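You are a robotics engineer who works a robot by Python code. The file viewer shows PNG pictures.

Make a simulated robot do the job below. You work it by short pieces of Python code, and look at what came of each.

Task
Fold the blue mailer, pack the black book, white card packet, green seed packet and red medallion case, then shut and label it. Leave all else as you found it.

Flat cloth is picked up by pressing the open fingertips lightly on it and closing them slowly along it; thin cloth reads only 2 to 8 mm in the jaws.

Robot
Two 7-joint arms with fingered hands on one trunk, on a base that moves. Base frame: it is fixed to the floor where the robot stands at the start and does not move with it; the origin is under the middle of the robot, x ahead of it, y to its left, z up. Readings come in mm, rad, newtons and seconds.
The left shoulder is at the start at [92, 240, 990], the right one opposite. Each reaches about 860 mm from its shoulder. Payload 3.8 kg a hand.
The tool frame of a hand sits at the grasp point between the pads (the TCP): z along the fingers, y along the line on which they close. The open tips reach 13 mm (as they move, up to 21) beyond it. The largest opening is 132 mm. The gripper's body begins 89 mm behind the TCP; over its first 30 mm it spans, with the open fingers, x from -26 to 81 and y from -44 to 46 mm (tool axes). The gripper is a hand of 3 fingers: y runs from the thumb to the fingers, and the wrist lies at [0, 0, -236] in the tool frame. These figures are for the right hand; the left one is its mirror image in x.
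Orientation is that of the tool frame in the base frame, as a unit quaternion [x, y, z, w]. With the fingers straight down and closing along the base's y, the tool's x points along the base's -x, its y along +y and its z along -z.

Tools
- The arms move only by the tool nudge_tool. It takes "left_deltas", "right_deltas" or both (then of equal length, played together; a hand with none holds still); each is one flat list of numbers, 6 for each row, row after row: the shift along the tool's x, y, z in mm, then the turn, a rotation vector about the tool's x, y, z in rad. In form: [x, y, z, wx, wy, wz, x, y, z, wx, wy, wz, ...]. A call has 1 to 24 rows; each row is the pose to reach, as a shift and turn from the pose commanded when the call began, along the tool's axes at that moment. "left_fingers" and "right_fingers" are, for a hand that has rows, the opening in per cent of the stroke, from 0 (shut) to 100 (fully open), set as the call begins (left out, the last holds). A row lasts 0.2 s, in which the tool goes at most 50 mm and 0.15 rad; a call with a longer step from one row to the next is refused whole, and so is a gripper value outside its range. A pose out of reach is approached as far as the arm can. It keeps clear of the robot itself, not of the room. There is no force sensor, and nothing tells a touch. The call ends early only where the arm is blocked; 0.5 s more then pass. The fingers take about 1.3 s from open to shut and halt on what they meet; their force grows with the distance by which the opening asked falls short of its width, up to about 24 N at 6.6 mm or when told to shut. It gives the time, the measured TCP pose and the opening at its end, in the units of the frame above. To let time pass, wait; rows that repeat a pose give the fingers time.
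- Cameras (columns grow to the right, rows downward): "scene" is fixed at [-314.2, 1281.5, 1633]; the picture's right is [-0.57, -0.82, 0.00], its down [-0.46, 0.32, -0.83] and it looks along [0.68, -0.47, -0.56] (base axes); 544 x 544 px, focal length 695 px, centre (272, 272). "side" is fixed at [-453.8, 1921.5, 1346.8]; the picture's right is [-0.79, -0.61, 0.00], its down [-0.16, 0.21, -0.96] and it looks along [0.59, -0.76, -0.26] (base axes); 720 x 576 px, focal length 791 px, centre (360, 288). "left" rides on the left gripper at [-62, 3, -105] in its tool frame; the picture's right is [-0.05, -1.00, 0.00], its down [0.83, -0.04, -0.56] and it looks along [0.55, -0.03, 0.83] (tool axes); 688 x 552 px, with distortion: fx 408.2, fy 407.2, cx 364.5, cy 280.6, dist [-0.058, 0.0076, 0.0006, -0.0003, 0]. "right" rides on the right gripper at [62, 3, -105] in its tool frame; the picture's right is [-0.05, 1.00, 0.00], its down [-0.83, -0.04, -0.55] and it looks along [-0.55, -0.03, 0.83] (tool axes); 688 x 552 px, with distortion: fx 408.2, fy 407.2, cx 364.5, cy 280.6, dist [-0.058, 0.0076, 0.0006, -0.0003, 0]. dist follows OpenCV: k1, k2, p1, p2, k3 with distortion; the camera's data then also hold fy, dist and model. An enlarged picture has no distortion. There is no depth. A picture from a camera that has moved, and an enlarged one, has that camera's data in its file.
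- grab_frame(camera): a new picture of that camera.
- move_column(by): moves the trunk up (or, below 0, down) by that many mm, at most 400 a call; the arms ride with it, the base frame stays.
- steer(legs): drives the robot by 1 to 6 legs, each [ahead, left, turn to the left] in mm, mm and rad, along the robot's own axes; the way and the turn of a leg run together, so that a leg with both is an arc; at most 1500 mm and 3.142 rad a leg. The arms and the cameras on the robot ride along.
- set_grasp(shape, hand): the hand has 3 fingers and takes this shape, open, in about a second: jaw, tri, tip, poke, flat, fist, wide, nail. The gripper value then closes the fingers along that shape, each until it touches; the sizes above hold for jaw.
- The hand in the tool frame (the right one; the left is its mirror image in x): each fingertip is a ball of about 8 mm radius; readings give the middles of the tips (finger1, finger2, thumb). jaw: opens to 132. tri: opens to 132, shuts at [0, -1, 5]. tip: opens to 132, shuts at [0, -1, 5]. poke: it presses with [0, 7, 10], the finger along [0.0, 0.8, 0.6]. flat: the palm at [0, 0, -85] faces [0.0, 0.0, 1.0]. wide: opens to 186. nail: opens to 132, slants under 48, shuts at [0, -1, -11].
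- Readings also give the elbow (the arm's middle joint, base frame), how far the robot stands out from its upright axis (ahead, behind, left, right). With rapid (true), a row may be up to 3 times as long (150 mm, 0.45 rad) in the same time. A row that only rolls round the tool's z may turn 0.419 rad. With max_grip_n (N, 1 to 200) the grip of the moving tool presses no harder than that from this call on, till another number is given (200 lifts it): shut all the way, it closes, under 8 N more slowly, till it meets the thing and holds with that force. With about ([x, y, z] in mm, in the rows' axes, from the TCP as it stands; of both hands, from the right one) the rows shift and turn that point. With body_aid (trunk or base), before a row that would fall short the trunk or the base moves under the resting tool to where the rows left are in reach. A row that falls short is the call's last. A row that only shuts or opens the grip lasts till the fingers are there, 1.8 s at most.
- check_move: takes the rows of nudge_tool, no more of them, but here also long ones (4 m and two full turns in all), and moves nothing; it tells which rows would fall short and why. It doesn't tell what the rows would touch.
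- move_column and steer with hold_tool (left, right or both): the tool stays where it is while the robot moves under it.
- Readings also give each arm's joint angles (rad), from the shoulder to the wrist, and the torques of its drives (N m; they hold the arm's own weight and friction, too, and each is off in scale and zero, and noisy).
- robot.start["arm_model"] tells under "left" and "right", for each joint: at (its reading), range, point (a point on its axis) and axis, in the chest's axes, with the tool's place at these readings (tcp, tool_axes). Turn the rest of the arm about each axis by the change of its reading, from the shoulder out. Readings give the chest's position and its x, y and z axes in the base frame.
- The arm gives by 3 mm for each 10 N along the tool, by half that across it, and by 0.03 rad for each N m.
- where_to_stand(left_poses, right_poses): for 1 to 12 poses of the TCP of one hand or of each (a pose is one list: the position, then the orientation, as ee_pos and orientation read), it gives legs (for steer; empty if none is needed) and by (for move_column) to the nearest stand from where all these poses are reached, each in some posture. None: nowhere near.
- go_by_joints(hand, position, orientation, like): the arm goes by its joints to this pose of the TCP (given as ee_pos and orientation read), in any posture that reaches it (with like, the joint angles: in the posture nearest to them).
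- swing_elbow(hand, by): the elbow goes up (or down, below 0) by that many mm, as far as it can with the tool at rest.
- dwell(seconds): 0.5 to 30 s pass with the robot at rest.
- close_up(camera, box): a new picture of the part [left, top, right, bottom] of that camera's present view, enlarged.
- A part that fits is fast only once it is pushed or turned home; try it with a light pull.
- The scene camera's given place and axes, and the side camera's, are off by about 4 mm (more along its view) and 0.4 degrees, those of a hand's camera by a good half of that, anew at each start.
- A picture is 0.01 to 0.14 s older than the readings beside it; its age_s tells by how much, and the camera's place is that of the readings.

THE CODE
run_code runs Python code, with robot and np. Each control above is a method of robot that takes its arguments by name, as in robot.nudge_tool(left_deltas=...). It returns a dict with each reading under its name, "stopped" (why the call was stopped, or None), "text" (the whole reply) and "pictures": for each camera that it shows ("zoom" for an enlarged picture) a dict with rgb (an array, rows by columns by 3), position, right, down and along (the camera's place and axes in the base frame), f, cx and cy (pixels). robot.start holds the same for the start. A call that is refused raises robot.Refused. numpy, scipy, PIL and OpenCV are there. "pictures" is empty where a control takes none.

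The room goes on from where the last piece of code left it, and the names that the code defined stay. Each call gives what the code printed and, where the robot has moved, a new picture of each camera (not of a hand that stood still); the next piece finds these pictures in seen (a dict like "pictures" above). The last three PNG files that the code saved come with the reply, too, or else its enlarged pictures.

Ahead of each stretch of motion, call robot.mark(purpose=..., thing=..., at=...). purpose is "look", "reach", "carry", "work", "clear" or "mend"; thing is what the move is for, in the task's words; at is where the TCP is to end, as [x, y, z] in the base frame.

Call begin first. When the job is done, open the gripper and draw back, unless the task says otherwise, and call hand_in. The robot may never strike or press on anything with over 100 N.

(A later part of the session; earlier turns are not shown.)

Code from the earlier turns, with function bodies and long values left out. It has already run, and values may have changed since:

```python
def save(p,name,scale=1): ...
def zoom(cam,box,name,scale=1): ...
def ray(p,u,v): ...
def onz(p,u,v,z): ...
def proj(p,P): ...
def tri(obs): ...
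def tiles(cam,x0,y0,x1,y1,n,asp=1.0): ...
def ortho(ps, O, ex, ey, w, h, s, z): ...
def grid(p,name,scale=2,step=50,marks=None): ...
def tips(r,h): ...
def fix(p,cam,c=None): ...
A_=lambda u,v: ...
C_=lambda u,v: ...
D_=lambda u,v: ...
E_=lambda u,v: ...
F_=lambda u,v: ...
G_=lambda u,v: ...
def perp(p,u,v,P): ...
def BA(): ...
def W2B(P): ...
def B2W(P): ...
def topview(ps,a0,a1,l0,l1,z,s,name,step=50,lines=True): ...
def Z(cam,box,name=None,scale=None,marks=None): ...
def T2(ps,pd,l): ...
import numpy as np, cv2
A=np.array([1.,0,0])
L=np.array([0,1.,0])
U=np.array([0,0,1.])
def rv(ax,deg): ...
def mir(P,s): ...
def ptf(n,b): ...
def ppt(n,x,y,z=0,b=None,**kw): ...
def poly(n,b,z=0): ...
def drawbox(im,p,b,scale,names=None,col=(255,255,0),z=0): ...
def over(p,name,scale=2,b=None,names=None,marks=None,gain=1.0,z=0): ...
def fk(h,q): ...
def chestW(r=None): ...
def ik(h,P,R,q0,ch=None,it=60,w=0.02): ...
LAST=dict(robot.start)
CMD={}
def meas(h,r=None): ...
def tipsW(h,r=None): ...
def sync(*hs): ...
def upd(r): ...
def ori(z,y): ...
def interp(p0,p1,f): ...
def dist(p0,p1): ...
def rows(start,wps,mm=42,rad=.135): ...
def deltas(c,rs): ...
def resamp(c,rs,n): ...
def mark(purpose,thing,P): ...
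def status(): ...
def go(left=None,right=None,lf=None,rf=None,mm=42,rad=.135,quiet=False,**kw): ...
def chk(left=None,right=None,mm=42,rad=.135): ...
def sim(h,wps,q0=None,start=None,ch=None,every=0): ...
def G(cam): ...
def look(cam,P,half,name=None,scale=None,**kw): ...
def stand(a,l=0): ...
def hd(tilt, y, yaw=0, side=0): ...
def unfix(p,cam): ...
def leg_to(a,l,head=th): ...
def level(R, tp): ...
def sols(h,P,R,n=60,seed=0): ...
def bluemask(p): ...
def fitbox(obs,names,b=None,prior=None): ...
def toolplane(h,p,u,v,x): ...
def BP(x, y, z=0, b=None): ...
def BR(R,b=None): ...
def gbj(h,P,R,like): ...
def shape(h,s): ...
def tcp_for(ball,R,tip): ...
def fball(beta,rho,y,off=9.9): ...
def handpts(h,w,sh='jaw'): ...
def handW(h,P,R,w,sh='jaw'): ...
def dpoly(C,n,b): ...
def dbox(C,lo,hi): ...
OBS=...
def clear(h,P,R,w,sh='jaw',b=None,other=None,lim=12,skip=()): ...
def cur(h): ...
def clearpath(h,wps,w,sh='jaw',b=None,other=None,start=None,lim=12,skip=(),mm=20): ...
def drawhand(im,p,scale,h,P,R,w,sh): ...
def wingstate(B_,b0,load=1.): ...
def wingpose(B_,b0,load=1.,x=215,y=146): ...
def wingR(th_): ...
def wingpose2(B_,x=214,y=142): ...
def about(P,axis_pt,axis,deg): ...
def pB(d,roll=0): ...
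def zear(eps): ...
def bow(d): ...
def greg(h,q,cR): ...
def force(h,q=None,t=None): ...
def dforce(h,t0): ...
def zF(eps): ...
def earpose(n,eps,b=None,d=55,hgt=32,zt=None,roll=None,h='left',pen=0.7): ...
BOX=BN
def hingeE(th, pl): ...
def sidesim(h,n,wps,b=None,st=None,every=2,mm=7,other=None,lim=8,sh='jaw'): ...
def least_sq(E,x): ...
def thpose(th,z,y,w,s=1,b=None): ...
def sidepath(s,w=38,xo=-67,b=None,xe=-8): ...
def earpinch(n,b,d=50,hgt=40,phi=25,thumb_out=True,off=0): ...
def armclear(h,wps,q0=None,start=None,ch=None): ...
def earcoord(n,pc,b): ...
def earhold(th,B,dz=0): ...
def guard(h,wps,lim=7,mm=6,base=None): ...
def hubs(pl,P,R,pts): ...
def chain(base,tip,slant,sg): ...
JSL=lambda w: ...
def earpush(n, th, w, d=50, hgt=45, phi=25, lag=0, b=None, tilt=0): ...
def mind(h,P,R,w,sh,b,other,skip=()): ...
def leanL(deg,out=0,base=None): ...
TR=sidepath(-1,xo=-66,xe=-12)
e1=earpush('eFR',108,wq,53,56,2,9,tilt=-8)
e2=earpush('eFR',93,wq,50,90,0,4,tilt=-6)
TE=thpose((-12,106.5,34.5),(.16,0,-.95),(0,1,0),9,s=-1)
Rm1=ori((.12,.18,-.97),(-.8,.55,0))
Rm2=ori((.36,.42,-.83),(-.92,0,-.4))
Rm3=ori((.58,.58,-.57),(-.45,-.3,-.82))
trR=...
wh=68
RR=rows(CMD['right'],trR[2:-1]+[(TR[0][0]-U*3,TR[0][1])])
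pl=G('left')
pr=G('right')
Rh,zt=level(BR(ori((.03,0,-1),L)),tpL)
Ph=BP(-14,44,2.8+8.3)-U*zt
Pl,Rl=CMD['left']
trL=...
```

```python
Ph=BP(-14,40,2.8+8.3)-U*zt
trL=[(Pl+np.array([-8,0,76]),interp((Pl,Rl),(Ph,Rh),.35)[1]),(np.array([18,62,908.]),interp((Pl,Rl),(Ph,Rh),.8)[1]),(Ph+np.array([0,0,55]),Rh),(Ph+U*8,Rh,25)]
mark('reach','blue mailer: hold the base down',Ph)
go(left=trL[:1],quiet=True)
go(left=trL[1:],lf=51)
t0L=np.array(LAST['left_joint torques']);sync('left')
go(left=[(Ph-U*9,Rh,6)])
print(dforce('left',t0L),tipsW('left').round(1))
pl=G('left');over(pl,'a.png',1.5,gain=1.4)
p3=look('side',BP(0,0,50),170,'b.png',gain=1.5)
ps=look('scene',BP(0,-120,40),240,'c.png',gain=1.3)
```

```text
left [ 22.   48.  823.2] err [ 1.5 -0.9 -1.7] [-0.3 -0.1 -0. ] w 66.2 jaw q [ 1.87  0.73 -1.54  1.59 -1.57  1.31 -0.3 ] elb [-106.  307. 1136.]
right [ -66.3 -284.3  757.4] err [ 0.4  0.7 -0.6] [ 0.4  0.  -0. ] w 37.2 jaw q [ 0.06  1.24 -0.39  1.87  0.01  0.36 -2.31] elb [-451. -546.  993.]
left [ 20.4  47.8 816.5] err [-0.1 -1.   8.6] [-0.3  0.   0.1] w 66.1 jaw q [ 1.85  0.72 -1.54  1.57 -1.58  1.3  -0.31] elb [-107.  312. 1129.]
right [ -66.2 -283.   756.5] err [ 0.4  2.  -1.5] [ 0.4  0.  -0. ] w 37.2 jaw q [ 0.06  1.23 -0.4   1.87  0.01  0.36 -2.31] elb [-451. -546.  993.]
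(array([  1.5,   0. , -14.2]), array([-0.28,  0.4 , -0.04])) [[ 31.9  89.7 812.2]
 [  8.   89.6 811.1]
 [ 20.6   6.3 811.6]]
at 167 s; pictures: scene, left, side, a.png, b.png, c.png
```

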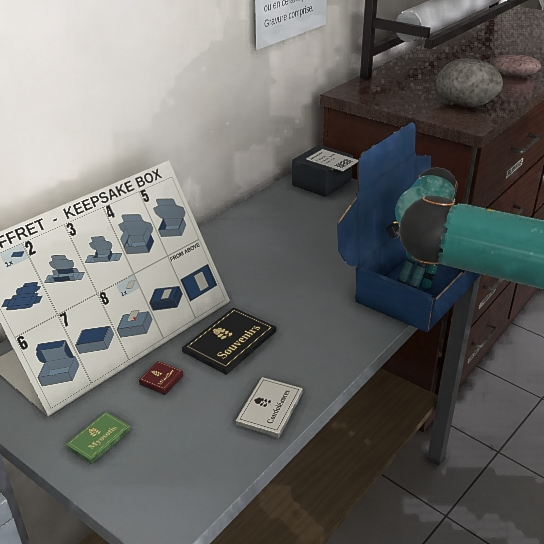

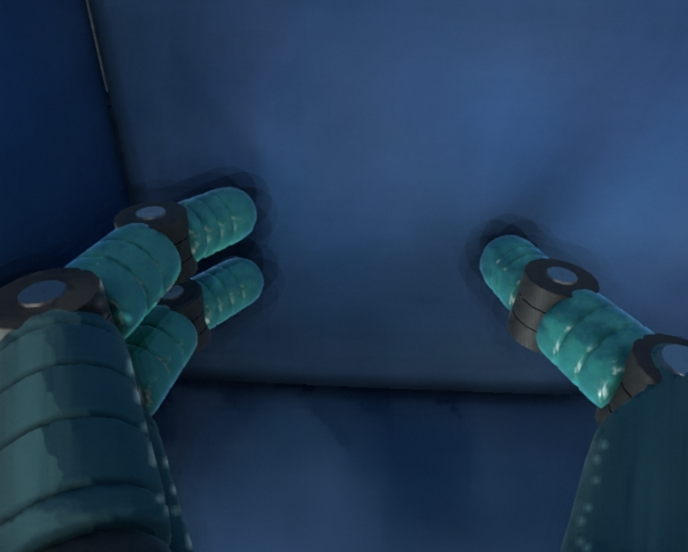

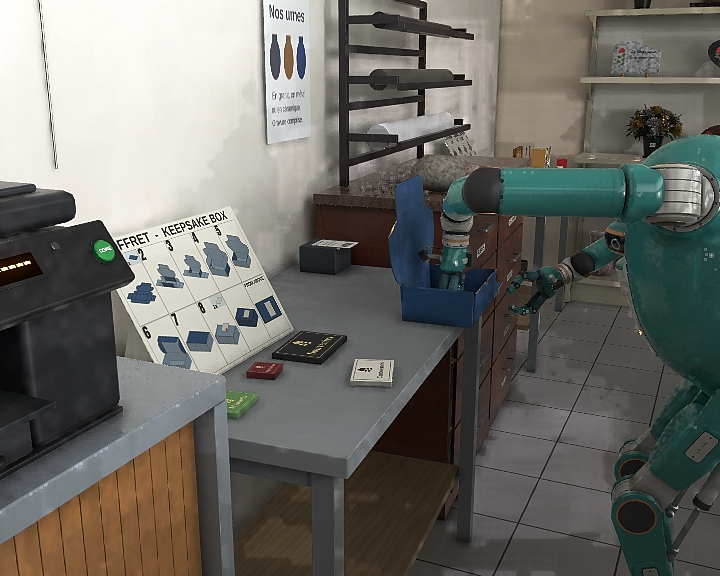

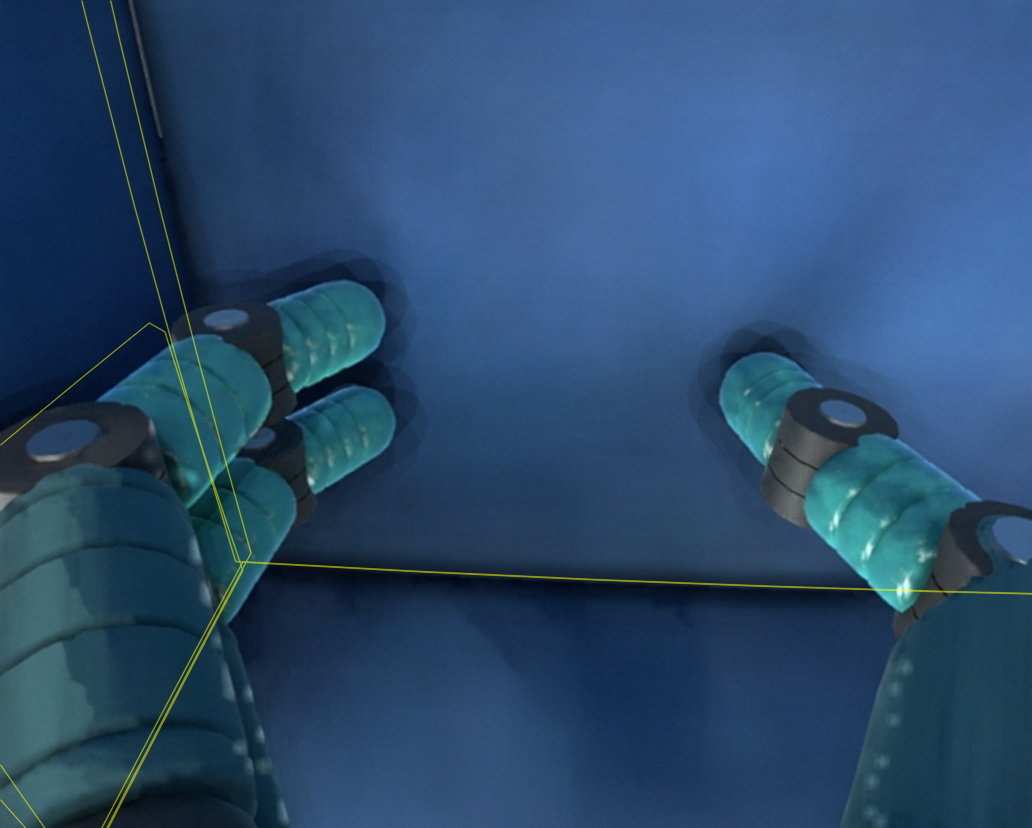

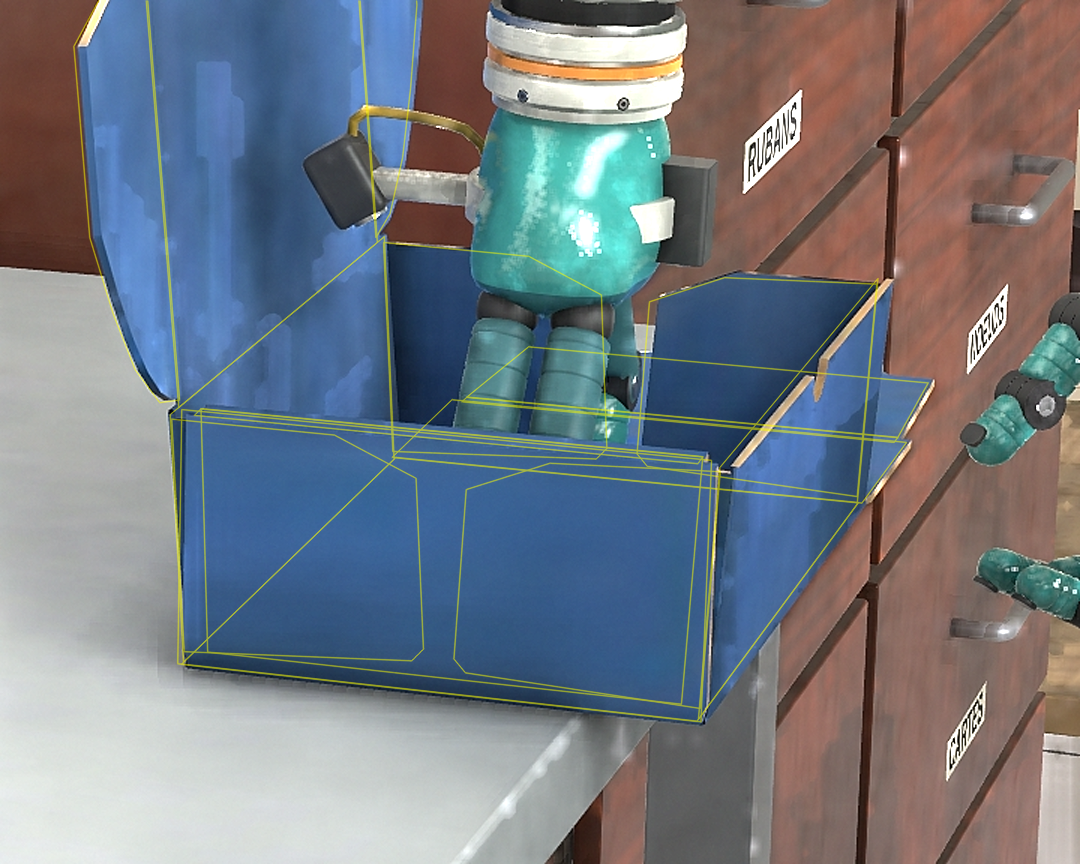

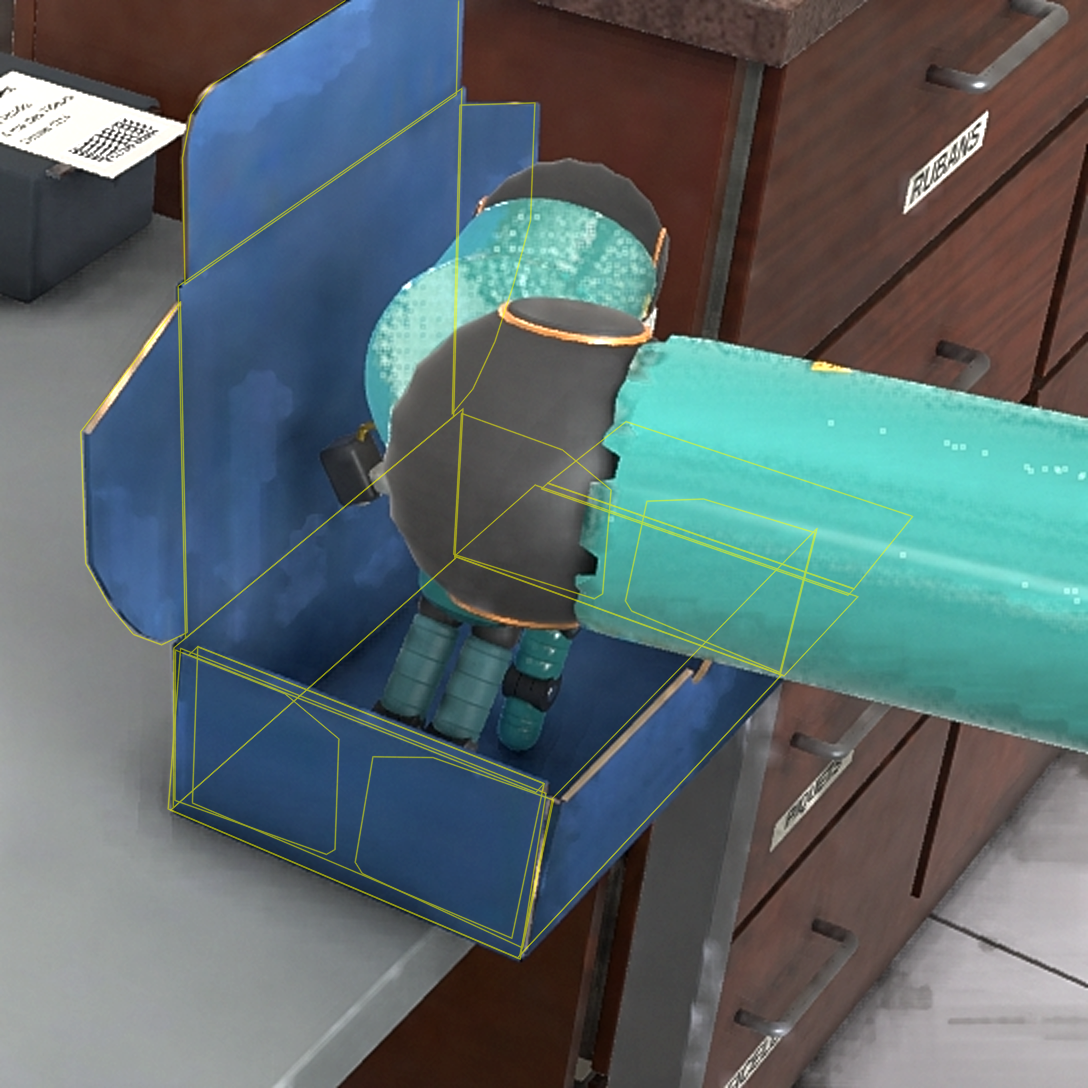

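```python
BOX.update(F=84.5,a=34.4,l=8.5)
TR=sidepath(-1,xo=-66,xe=-11)
TR[7]=thpose((-11,88,118),(.14,-.5,-.85),(0,.86,-.5),38,s=-1)
TR[8]=thpose((-11,86,93),(.15,-.5,-.85),(0,.86,-.5),38,s=-1)
TR[9]=thpose((-11,82,63),(.16,-.35,-.9),(0,.9,-.3),38,s=-1)
TR[10]=thpose((-11,79.5,39),(.16,-.15,-.95),(0,1,-.15),38,s=-1)
oth=cur('left')
out,pl_=sidesim('right','R',TR,other=oth,every=4,lim=14)
for i in range(44,len(out),3): print(i,clear('left',*oth,b=out[i],lim=25,skip=('base','table','PL','IL','SL','eFL','eBL')))
```

```text
0 th [ -90. -280.  -17.] fi [-101. -292.  -69.] [0. 0. 0.] [] []
4 th [ -66. -266.  -16.] fi [ -77. -277.  -68.] [0. 0. 0.] ['IR:thm 37.9N x-79 d72'] ['table:thT 8']
8 th [ -66. -263.    7.] fi [ -77. -279.  -44.] [-0. -1. -1.] [] ['table:thT 10']
12 th [ -65. -258.   30.] fi [ -75. -278.  -20.] [ 0.  0. -0.] [] ['table:f1T 8']
16 th [ -65. -250.   53.] fi [ -72. -276.    5.] [5. 1. 1.] [] ['table:f1T 7']
20 th [ -61. -239.   73.] fi [ -65. -269.   28.] [10.  5.  5.] ['IR:f1T 0.3N x-55 d69'] []
24 th [ -53. -223.   92.] fi [ -55. -257.   49.] [18.  8.  7.] ['IR:f1T 0.5N x-44 d63'] []
28 th [ -45. -206.  109.] fi [ -44. -243.   69.] [26. 10.  9.] ['IR:f1T 0.7N x-33 d58'] ['cab:cam 12']
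32 th [ -37. -183.  122.] fi [ -36. -222.   84.] [36. 13. 11.] ['IR:f2T 1.1N x-47 d40'] []
36 th [ -28. -160.  134.] fi [ -27. -201.   99.] [48. 13. 11.] ['IR:f2T 1.2N x-38 d36'] []
40 th [ -22. -134.  134.] fi [ -21. -177.  101.] [62. 11.  9.] ['IR:f2T 1.4N x-33 d25'] []
44 th [ -16. -108.  134.] fi [ -15. -153.  103.] [76. 10.  7.] ['IR:f2T 1.5N x-27 d18'] []
48 th [-11. -88. 116.] fi [ -11. -135.   88.] [89.  4.  0.] ['PR:f2T 0.5N x-23 d8', 'IR:f2T 1.4N x-23 d1'] ['eFR:f2T 11']
52 th [-11. -86.  91.] fi [ -11. -133.   63.] [90. -4. -4.] ['SR:f2T 3.1N x-23 d62'] ['eFR:f2T 1', 'eBR:f1T 9']
56 th [-11. -82.  61.] fi [ -10. -133.   41.] [91.  6.  5.] ['IR:thp 65.9N x-26 d64'] ['eFR:f2T 2', 'eBR:f1T 8']
60 th [-11. -80.  42.] fi [ -11. -134.   31.] [90. 14. 12.] ['IR:thp 76.9N x-26 d55'] ['eFR:f2T 3', 'eBR:f1T 8']
61 th [-11. -80.  37.] fi [ -11. -134.   28.] [91. 16. 14.] ['IR:thp 75.5N x-26 d53'] ['eFR:f2T 3', 'eBR:f1T 8']
44 ['lid:cam 21']
47 ['lid:cam 21']
50 ['lid:cam 21']
53 ['lid:cam 21']
56 ['lid:cam 21']
59 ['lid:cam 21']
at 167 s; pictures: none, as the robot has not moved
```

```python
TR[0]=(*CMD['right'],38)
TR[1]=thpose((-66,265,-27),(.66,-.68,-.3),(0,0,-1),38,s=-1)
TR[2]=thpose((-66,260,18),(.64,-.68,-.34),(0,.1,-1),38,s=-1)
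TR[3]=thpose((-65,243,66),(.57,-.68,-.44),(0,.4,-1),38,s=-1)
out,pl_=sidesim('right','R',TR,other=oth,every=3,lim=14)
for i in range(44,len(out),3): print(i,clear('left',*oth,b=out[i],lim=25,skip=('base','table','PL','IL','SL','eFL','eBL','lid')))
armclear('right',TR[1:])
```

```text
0 th [ -90. -280.  -21.] fi [-102. -292.  -73.] [0. 0. 0.] [] []
3 th [ -75. -271.  -26.] fi [ -87. -283.  -78.] [0. 0. 0.] [] []
6 th [ -66. -264.  -22.] fi [ -77. -276.  -74.] [0. 2. 1.] [] ['table:thT 8']
9 th [ -66. -262.   -3.] fi [ -76. -276.  -55.] [6. 4. 3.] ['IR:thm 0.1N x-79 d67'] ['table:thT 8']
12 th [ -66. -260.   16.] fi [ -76. -276.  -35.] [12.  5.  4.] ['IR:thm 0.3N x-79 d68'] ['table:f1T 8']
15 th [ -65. -253.   34.] fi [ -73. -273.  -16.] [17.  8.  7.] ['IR:thm 0.5N x-78 d66'] ['table:f1T 6']
18 th [ -65. -247.   52.] fi [ -71. -271.    4.] [21. 12. 11.] ['IR:thm 0.7N x-78 d68'] ['table:f1T 5']
21 th [ -63. -239.   69.] fi [ -67. -267.   22.] [26. 14. 13.] ['IR:thm 0.7N x-75 d70'] []
24 th [ -57. -229.   83.] fi [ -59. -260.   38.] [30. 17. 15.] ['IR:thm 0.8N x-68 d72'] []
27 th [ -51. -218.   97.] fi [ -52. -253.   54.] [35. 18. 16.] ['IR:thm 0.9N x-62 d76'] []
30 th [ -45. -206.  109.] fi [ -44. -243.   69.] [45. 15. 13.] ['IR:thT 1.0N x-45 d53'] ['cab:cam 12']
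33 th [ -39. -189.  118.] fi [ -38. -227.   80.] [53. 16. 14.] ['IR:thT 1.1N x-39 d51'] []
36 th [ -32. -171.  128.] fi [ -31. -212.   91.] [61. 16. 15.] ['IR:thT 1.1N x-32 d53'] []
39 th [ -26. -153.  134.] fi [ -25. -195.   99.] [67. 18. 16.] ['IR:thT 1.2N x-26 d54'] []
42 th [ -22. -134.  134.] fi [ -21. -177.  101.] [76. 18. 16.] ['IR:thT 1.3N x-22 d51'] []
45 th [ -17. -114.  134.] fi [ -17. -159.  102.] [83. 19. 17.] ['IR:thT 1.3N x-17 d51'] []
48 th [-13. -98. 125.] fi [ -13. -144.   96.] [90. 21. 19.] ['IR:thT 1.7N x-13 d45'] []
51 th [-11. -87. 110.] fi [ -11. -134.   82.] [91. 35. 28.] ['IR:thT 2.9N x-11 d39'] ['eFR:f2T 6']
54 th [-11. -86.  91.] fi [ -11. -133.   63.] [91. 59. 30.] ['SR:f2T 0.7N x-23 d62', 'IR:thT 4.0N x-11 d31'] ['eFR:f2T 1', 'eBR:f1T 9']
57 th [-11. -83.  68.] fi [ -11. -133.   47.] [90. 77. 47.] ['SR:f2T 4.0N x-22 d45', 'IR:thT 3.9N x-11 d35'] ['eFR:f2T 2', 'eBR:f1T 8']
60 th [-11. -81.  51.] fi [ -11. -133.   36.] [89. 78. 62.] ['SR:f2T 5.5N x-22 d34', 'IR:thT 3.1N x-11 d46'] ['eFR:f2T 2', 'eBR:f1T 8']
63 th [-11. -80.  37.] fi [ -11. -134.   28.] [87. 79. 69.] ['SR:f2T 6.1N x-23 d27', 'IR:thT 2.6N x-11 d59'] ['eFR:f2T 3', 'eBR:f1T 8']
44 []
47 []
50 []
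53 []
56 ['IR:thp 22']
59 []
62 []
arm-cabinet (np.float64(89.0), array([   8., -175.,  922.]), array([-270., -519., 1182.])) worst 0.0 margins [1.03 0.84 0.88 0.39 1.25 1.   0.75] q [ 1.93  1.01 -1.68  1.84 -1.61  1.   -0.29]
at 167 s; pictures: none, as the robot has not moved
```

```python
TR[4]=thpose((-56,207,108),(.5,-.63,-.58),(0,.7,-.7),38,s=-1)
TR[5]=thpose((-34,158,136),(.34,-.6,-.72),(0,.8,-.6),38,s=-1)
m=min((dbox(handW('right',P,R,38)[0],*OBS['cab'])-handW('right',P,R,38)[1]).min() for P,R in rows(TR[0][:2],[x[:2] for x in TR[1:7]],10));print(m)
assert m>20
mark('work','blue mailer: raise the right side wall',TR[6][0])
Pl,Rl=CMD['left']
go(left=[(Pl-U*2.5,Rl)],right=[(*TR[1][:2],14)],quiet=True)
go(right=[(*TR[2][:2],18)]+[(x[0],x[1],20) for x in TR[3:7]])
print(tipsW('right').round(1),LAST['right_fingertips'],dforce('left',t0L))
b=dict(BOX,SR=86,PR=19,IR=17)
p3=look('side',BP(0,-60,80),170,'b.png',b=b,gain=1.5)
pr=G('right');over(pr,'c.png',1.5,b=b,gain=1.3)
```

```text
28.170093371292587
left [ 20.5  47.8 816.9] err [ 0.  -1.  11.5] [-0.   0.2  0.2] w 67.5 jaw q [ 1.88  0.73 -1.56  1.58 -1.56  1.3  -0.3 ] elb [-105.  309. 1133.]
right [  19.2 -125.2  924.8] err [-0.2 -0.4 -0.1] [ 0.4 -0.1  0.1] w 35.2 jaw q [ 2.25  1.32 -2.05  1.95 -0.91  0.53 -0.91] elb [-207. -452. 1245.]
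[[  32.8 -145.7  907. ]
 [   9.  -142.7  903.1]
 [  18.7 -100.3  937.4]] [[12.2, 27.3, 5.2], [-12.1, 26.5, 5.8], [-0.5, -27.6, 3.8]] (array([ -0.1,   0.9, -17.1]), array([-0.38, -0.05, -0.07]))
at 173 s; pictures: scene, right, side, b.png, c.png
```

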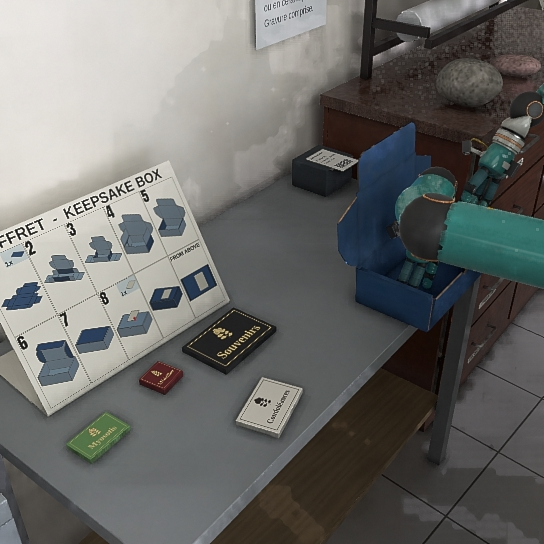

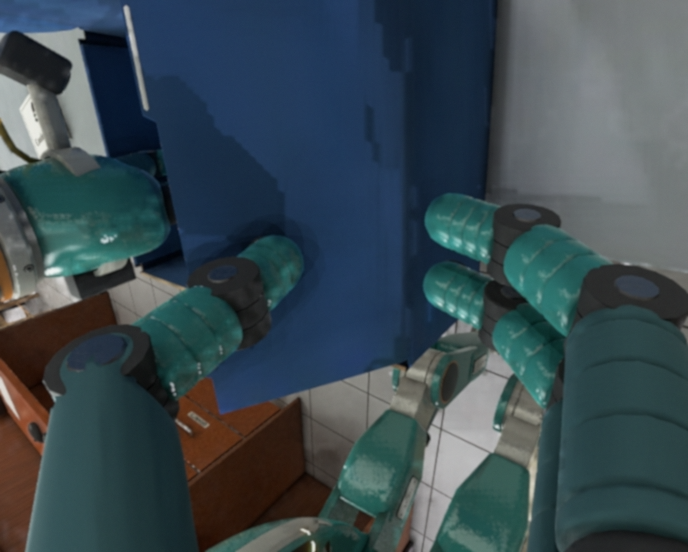

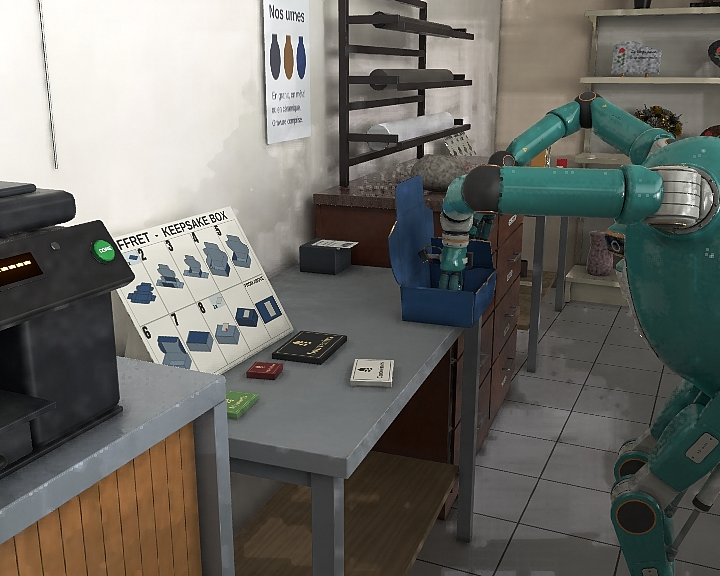

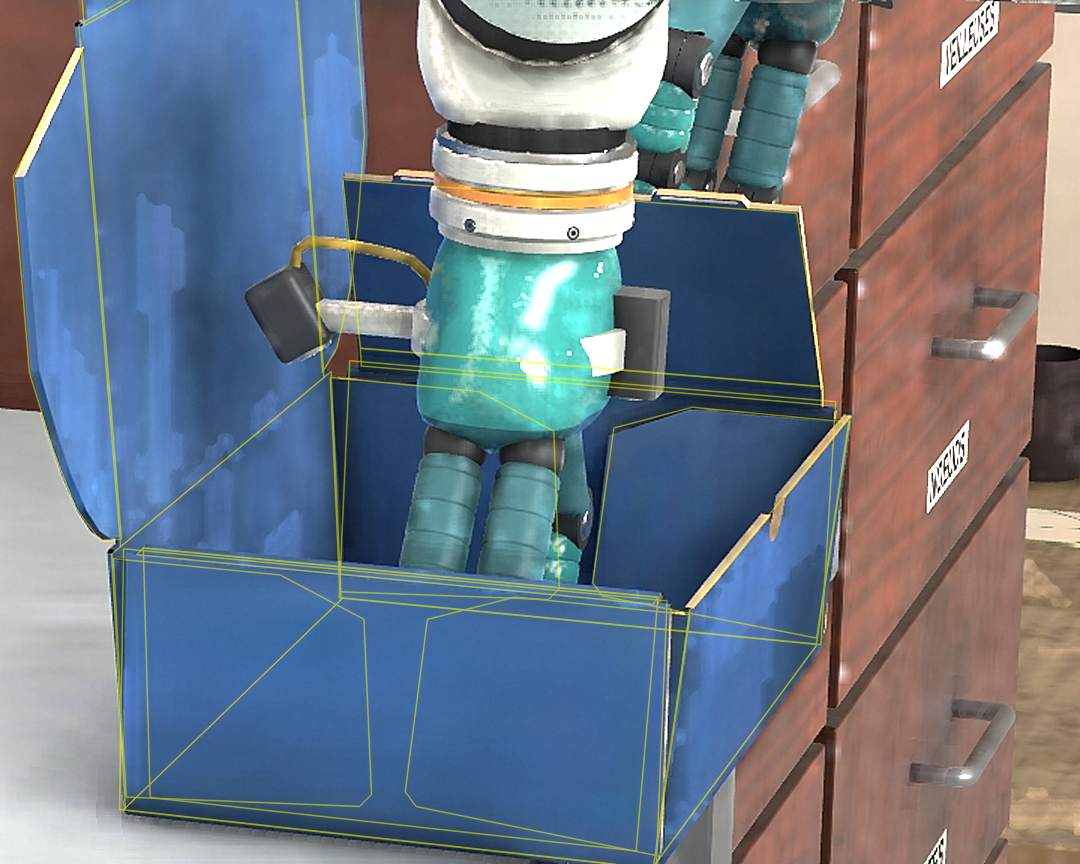

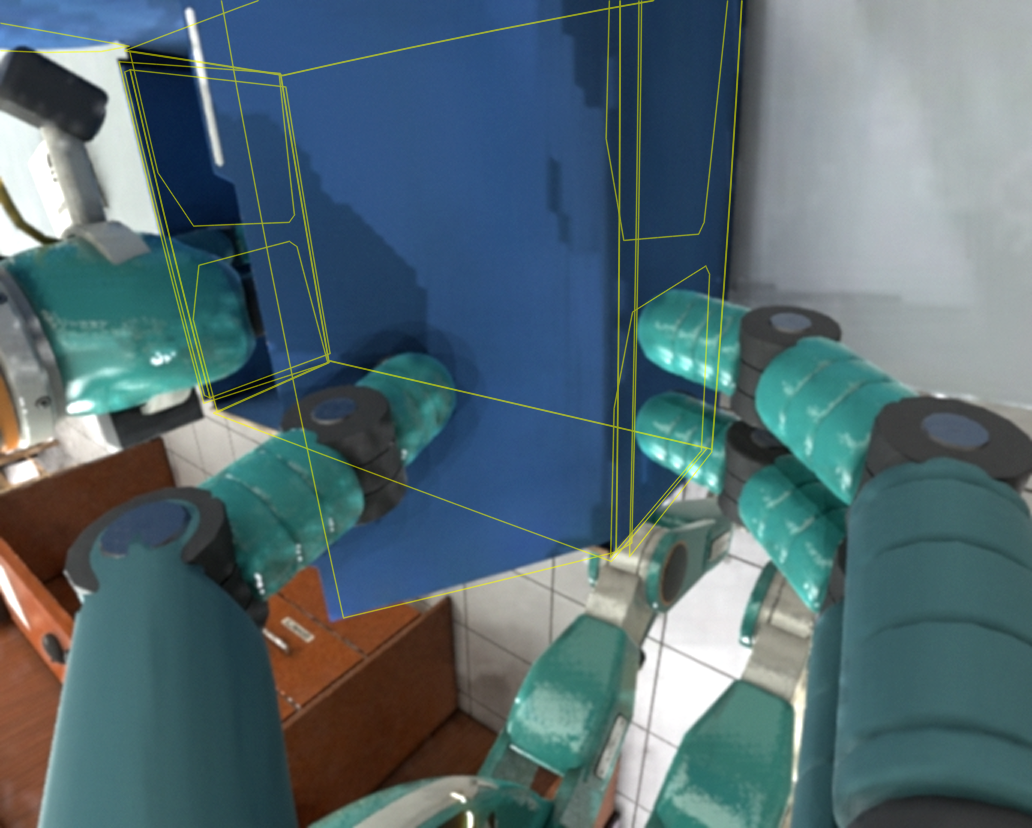

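```python
mark('work','blue mailer: roll the right inner flap over and down',TR[10][0])
go(right=[(x[0],x[1],12) for x in TR[7:9]],quiet=True)
print((meas('right')[0]-CMD['right'][0]).round(1),LAST['right_fingertips'])
D=[thpose((-11,84,78),(.16,-.42,-.88),(0,.9,-.4),38,s=-1),TR[9],TR[10]]
ok=guard('right',D,lim=6,mm=8)
status()
b=dict(BOX,SR=88,PR=78,IR=69)
p3=look('side',BP(0,-60,60),150,'b.png',b=b,gain=1.7)
pr=G('right');over(pr,'c.png',1.5,b=b,gain=1.3)
```

```text
[ 1.1 -0.6  2.4] [[12.2, 27.3, 5.2], [-11.6, 28.0, 4.7], [0.3, -29.4, 4.6]]
err [ 1.9 -0.5  2.3] tips [[3.0, -134.0, 56.0], [-21.0, -133.0, 51.0], [-9.0, -84.0, 80.0]] [ 27.3  28.3 -28.4] [ 0.2  0.5 -3.5]
err [ 0.9 -0.4  3.8] tips [[3.0, -134.0, 46.0], [-21.0, -132.0, 43.0], [-10.0, -83.0, 66.0]] [ 27.3  26.9 -26.8] [-0.1  1.8 -5.2]
err [1.8 1.  2.7] tips [[3.0, -133.0, 33.0], [-21.0, -132.0, 29.0], [-9.0, -77.0, 40.0]] [ 27.3  26.9 -28.8] [-1.6 -1.5 -2.4]
left [ 21.   49.1 816.4] err [ 0.5  0.3 11. ] [-0.2 -0.2  0.2] w 64.2 jaw q [ 1.87  0.72 -1.56  1.58 -1.57  1.29 -0.3 ] elb [-106.  310. 1134.]
right [ 25.7 -98.  842.6] err [1.8 1.  2.7] [ 0.4 -0.2  0.1] w 38.2 jaw q [ 2.33  0.87 -2.23  1.83 -1.32  0.61 -0.35] elb [-138. -327. 1264.]
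at 178 s; pictures: scene, right, left, side, b.png, c.png
```

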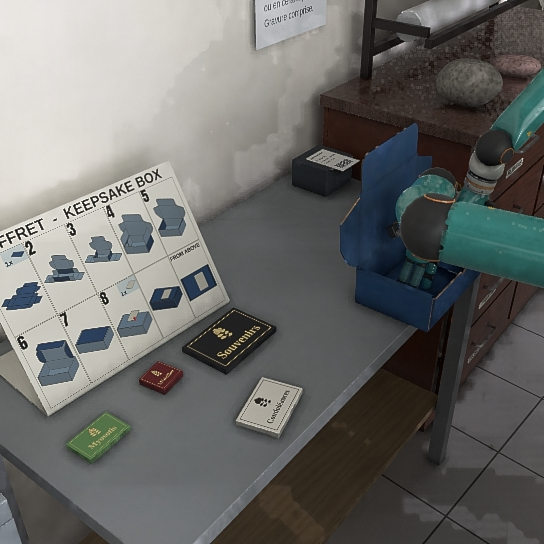

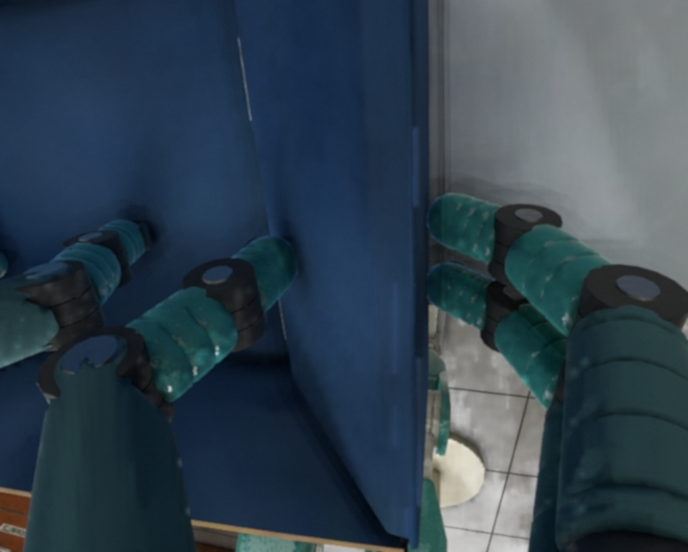

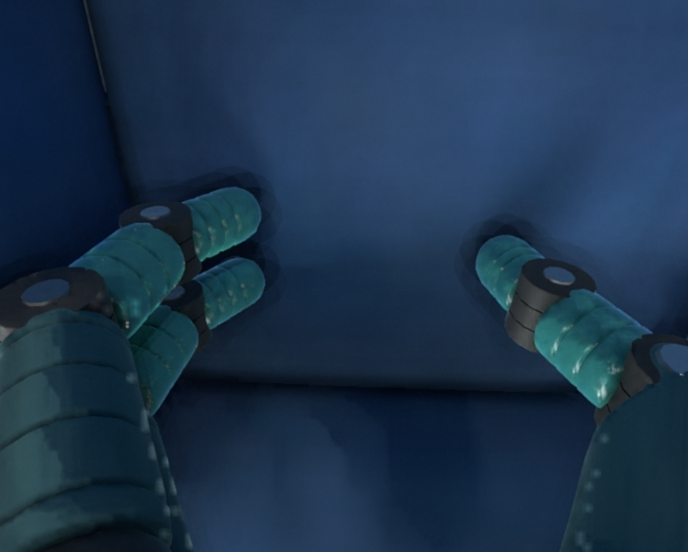

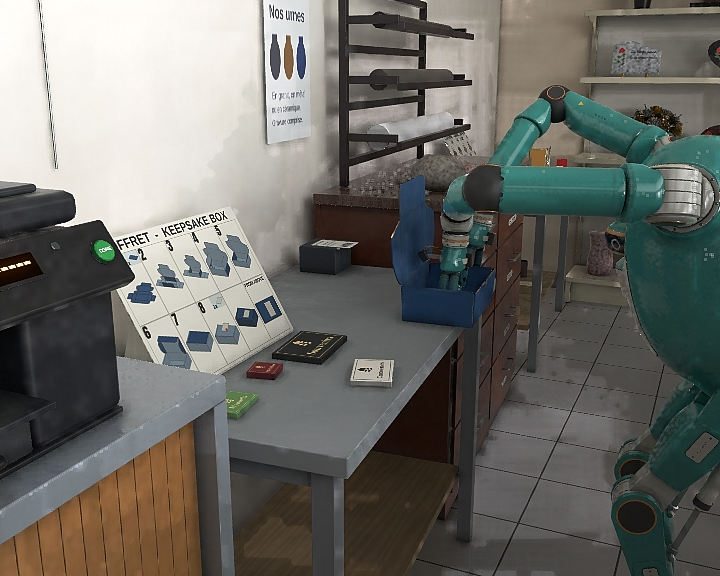

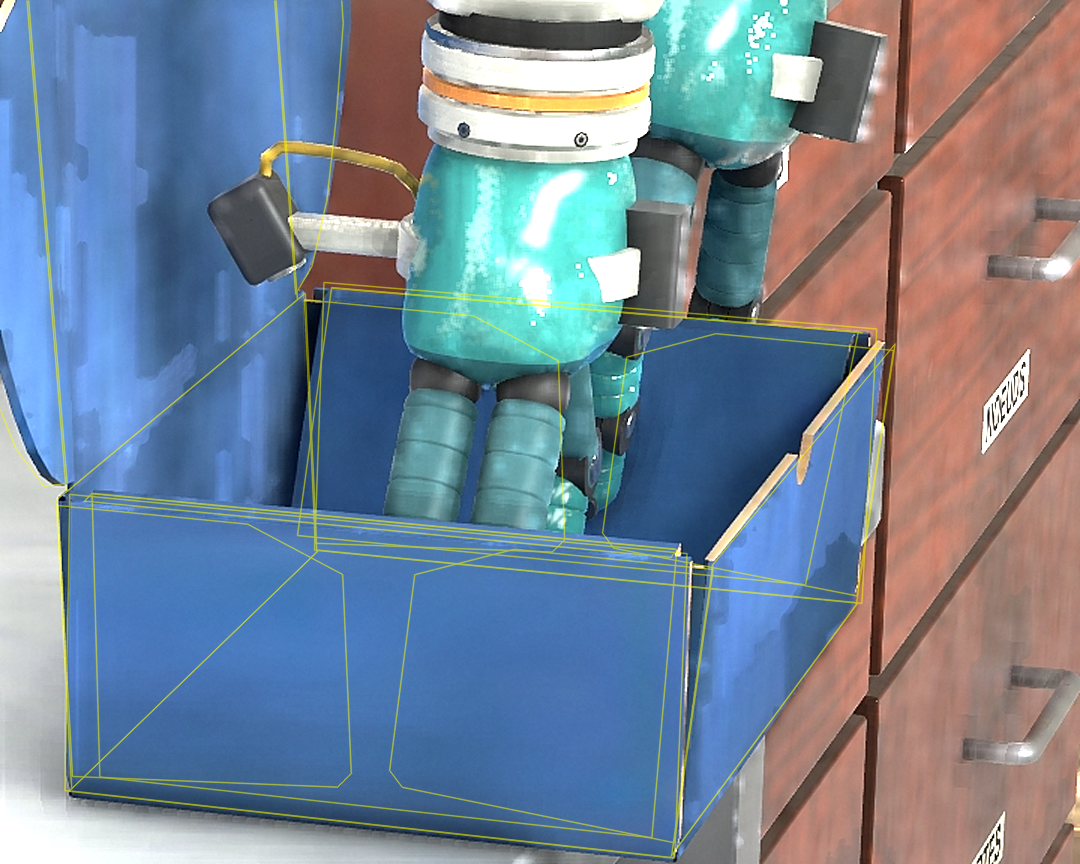

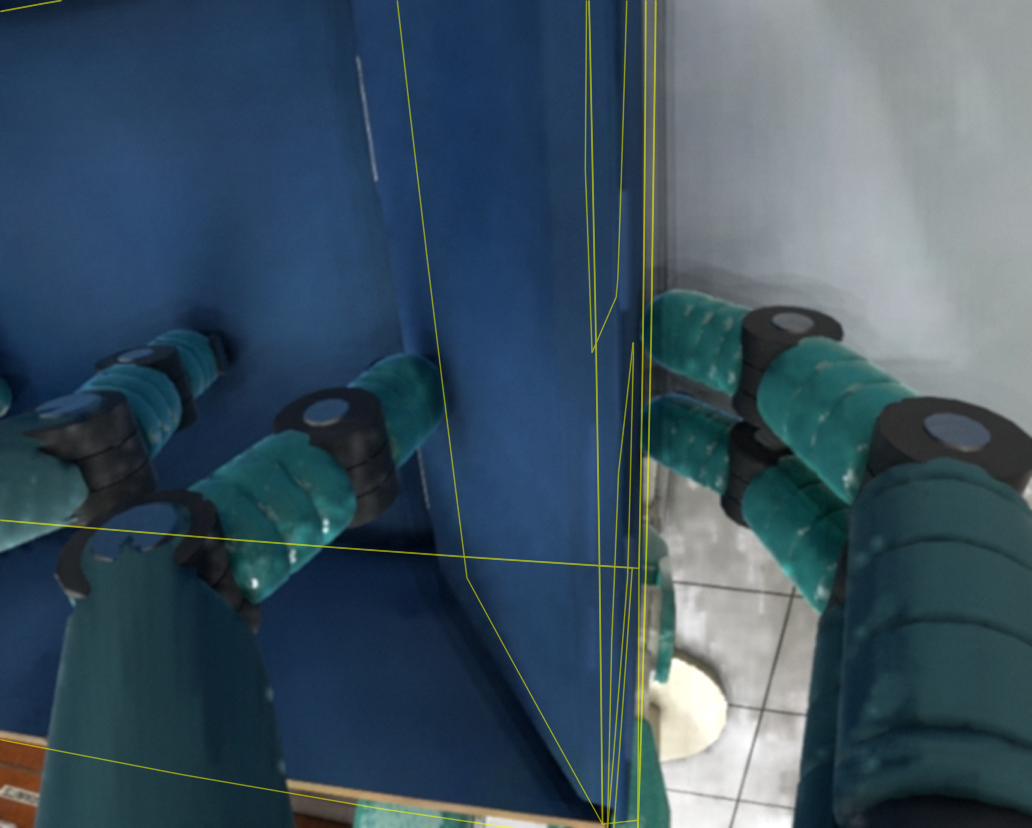

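```python
mark('work','blue mailer: press the right tabs into their slots',thpose((-11,106.5,34),(.16,0,-.95),(0,1,0),9,s=-1)[0])
X=thpose((-11,92,36),(.16,-.06,-.95),(0,1,-.06),25,s=-1)
go(right=[(*X[:2],4)],rf=19,quiet=True)
X=thpose((-11,106.5,33),(.16,0,-.95),(0,1,0),9,s=-1)
go(right=[(*X[:2],4)],rf=0)
Rb,tb=ptf('base',BOX);print(((tipsW('right')-tb)@Rb).round(1),LAST['right_fingertips'],force('right'))
p3=look('side',BP(-60,-120,70),40,'b.png',b=False,gain=1.7)
pr=G('right');over(pr,'c.png',1.5,b=False,gain=1.3)
p4=look('side',BP(0,-60,60),150,'a.png',b=False,gain=1.7)
```

```text
left [ 21.   49.4 816.4] err [ 0.5  0.6 11. ] [-0.2 -0.2  0.2] w 64.3 jaw q [ 1.87  0.72 -1.56  1.58 -1.57  1.29 -0.3 ] elb [-106.  310. 1134.]
right [  23.9 -107.3  841.2] err [-0.   3.9  3. ] [ 1.1 -0.2  0.4] w 22.6 jaw q [ 2.34  0.81 -2.22  1.81 -1.37  0.75 -0.28] elb [-133. -308. 1267.]
[[   1.3 -131.5   35.7]
 [ -22.6 -132.1   32.3]
 [ -11.5  -98.7   38.1]] [[12.2, 16.0, 4.9], [-11.9, 16.5, 4.2], [0.1, -17.0, 1.1]] (array([ 1.5, -8.9, -1. ]), array([0.12, 0.17, 0.22]))
at 180 s; pictures: scene, right, side, b.png, c.png, a.png
```

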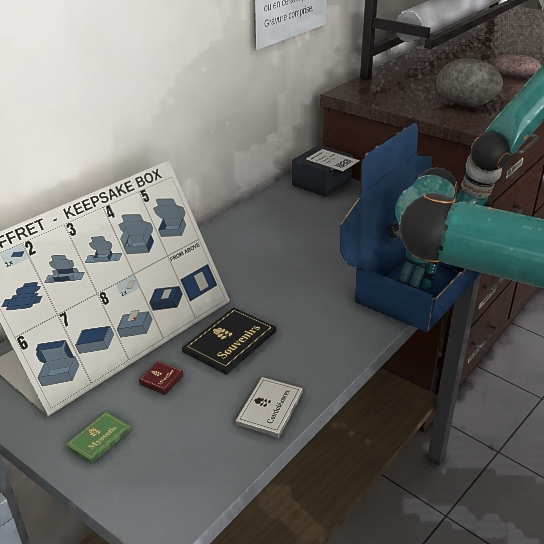

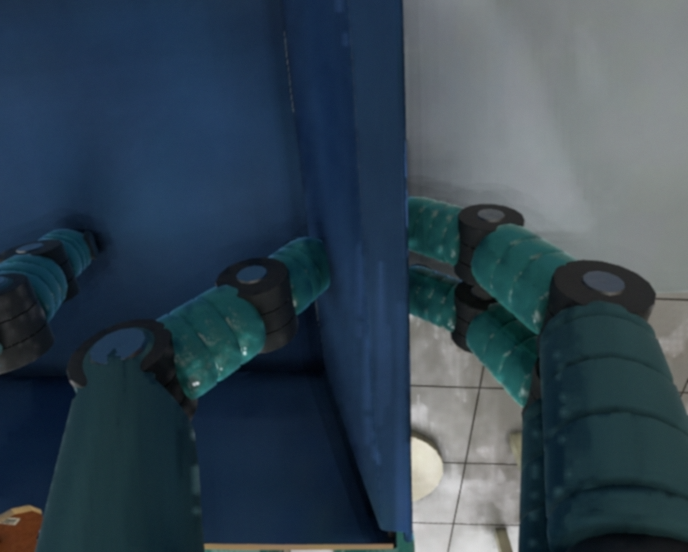

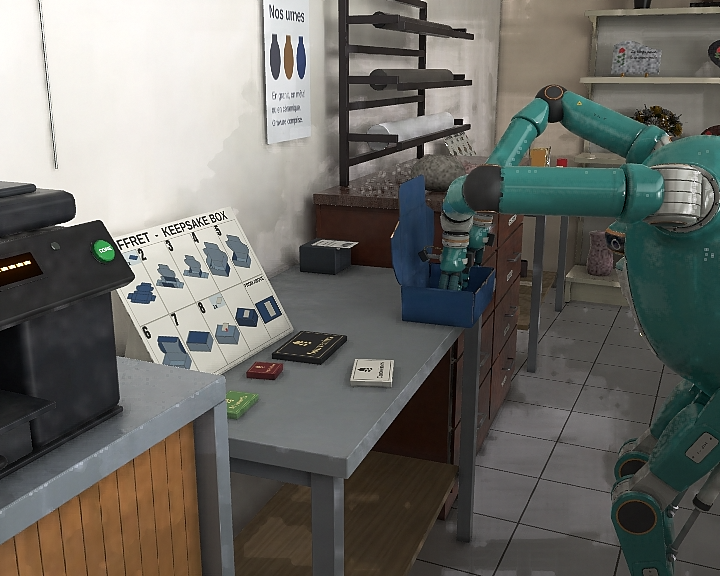

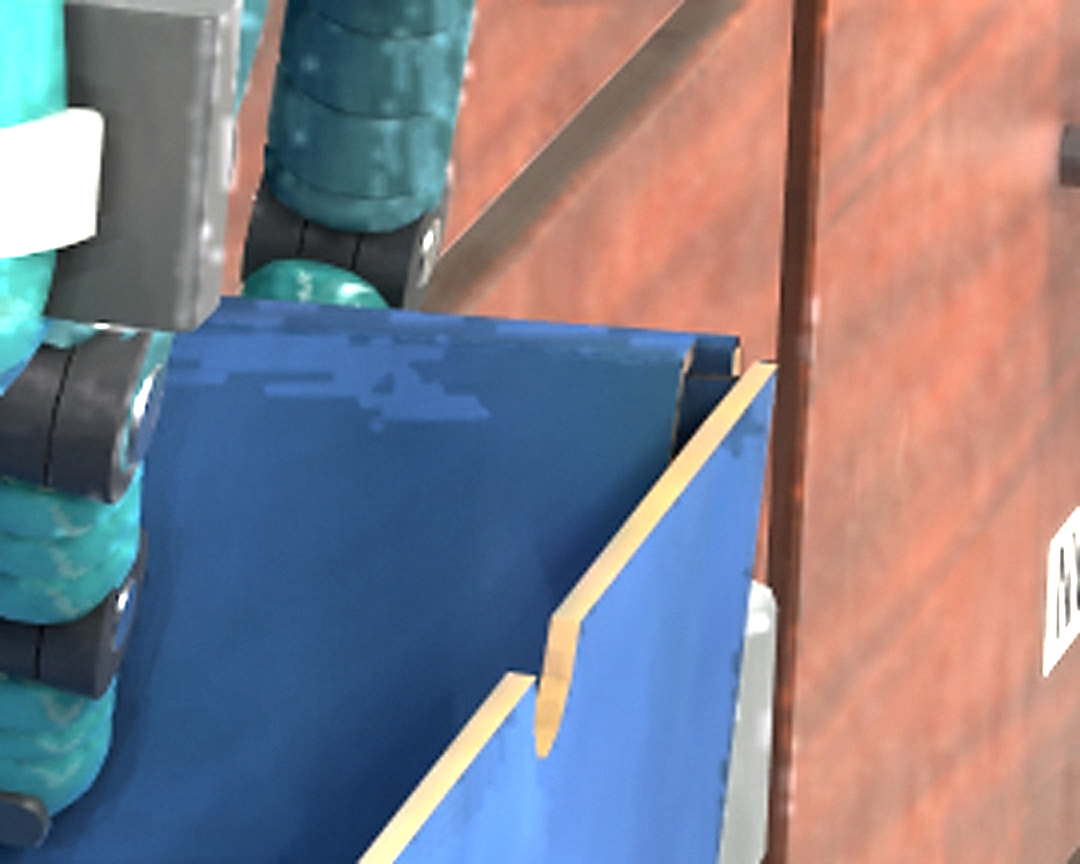

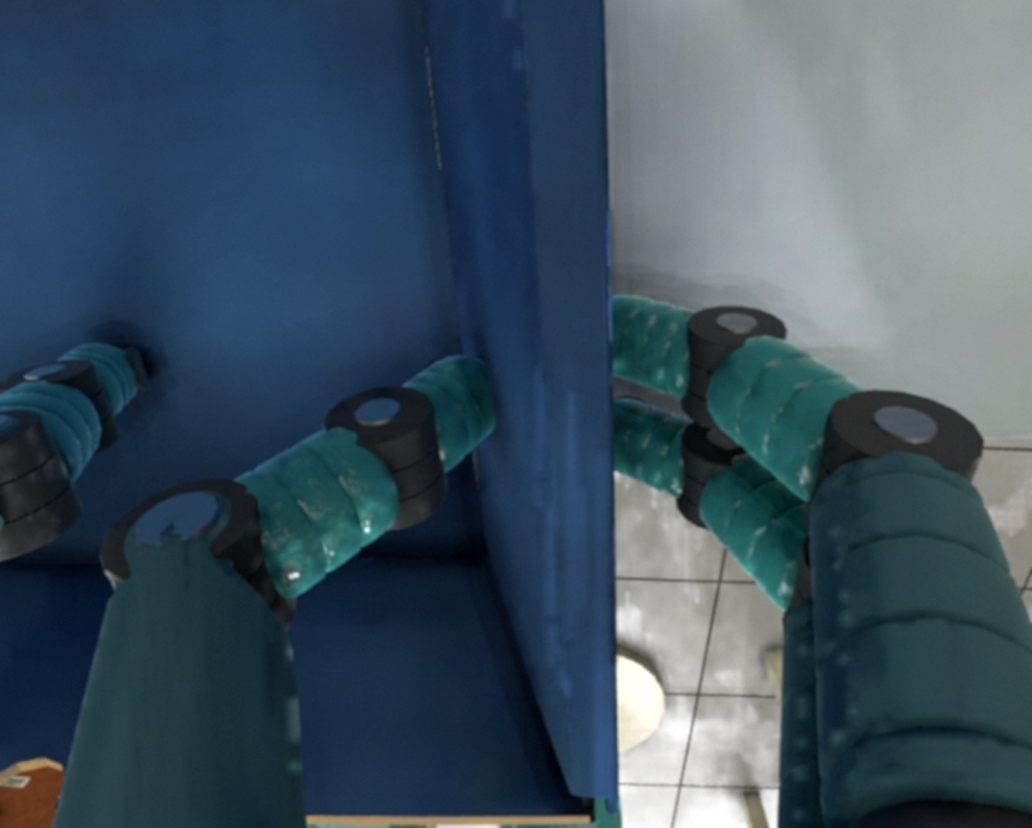

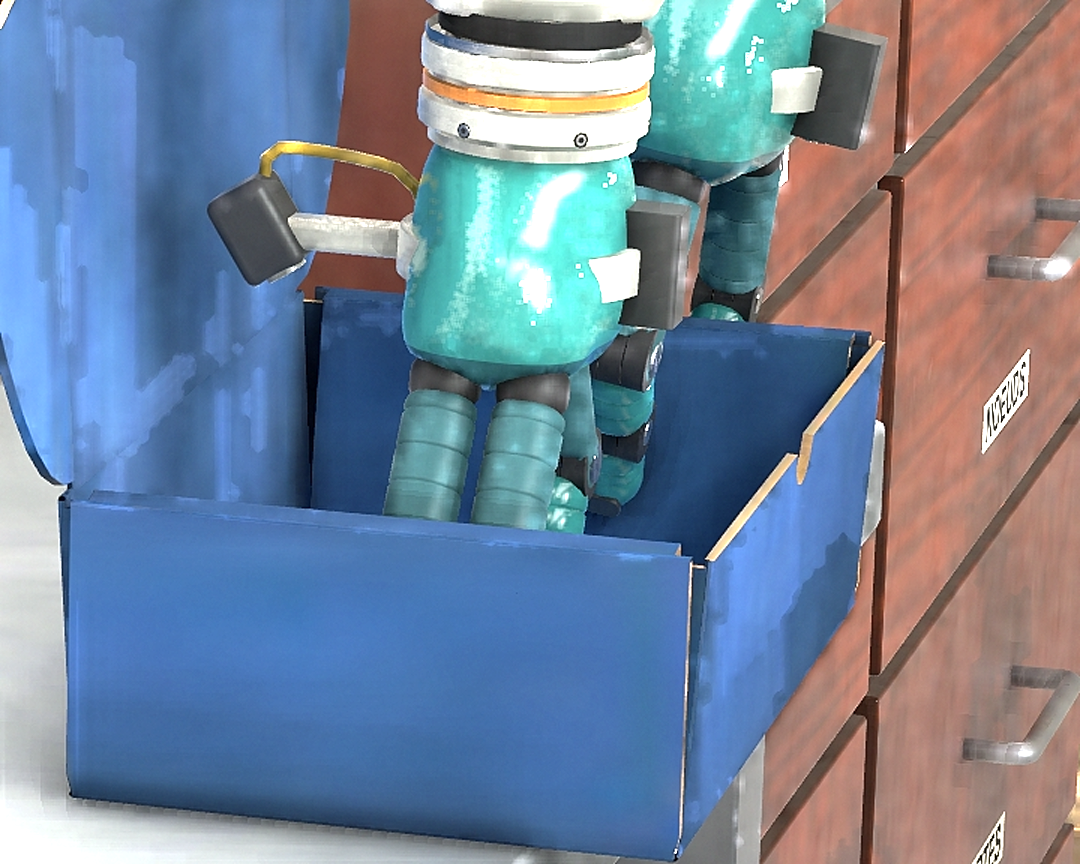

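```python
Pc,Rc=CMD['right'];pf=Pc+Rc@np.array([0,12,4.5])
Q=rv(A,9);X=(pf+Q@(Pc-pf)+U*1.5,Q@Rc);print(X[0],X[1][:,2])
go(right=[(*interp((Pc,Rc),X,.5),3),(*X,3)])
Rb,tb=ptf('base',BOX);print(((tipsW('right')-tb)@Rb).round(1),LAST['right_fingertips'],force('right'))
p3=look('side',BP(-60,-120,70),40,'b.png',b=False,gain=1.7)
pr=G('right');over(pr,'c.png',1.5,b=False,gain=1.3)
p4=look('side',BP(0,-60,60),150,'a.png',b=False,gain=1.7)
```

```text
[  23.93891502 -112.05792432  841.56153467] [ 0.16607291  0.15597966 -0.9736992 ]
left [ 21.   48.6 816.4] err [ 0.6 -0.3 11. ] [-0.2 -0.1  0.2] w 64.7 jaw q [ 1.87  0.73 -1.56  1.58 -1.57  1.29 -0.3 ] elb [-106.  310. 1134.]
right [  24.  -109.4  840.4] err [ 0.1  2.7 -1.2] [ 0.1 -0.3  0.4] w 21.8 jaw q [ 2.3   0.92 -2.19  1.85 -1.38  0.65 -0.34] elb [-140. -344. 1258.]
[[   1.  -131.3   34.3]
 [ -22.8 -132.1   31.2]
 [ -11.1  -99.    38.3]] [[12.1, 14.0, 3.7], [-11.9, 15.1, 2.5], [0.2, -18.6, 2.7]] (array([ 0.5, -4.6,  3.1]), array([-0.13,  0.27,  0.14]))
at 181 s; pictures: scene, right, side, b.png, c.png, a.png
```

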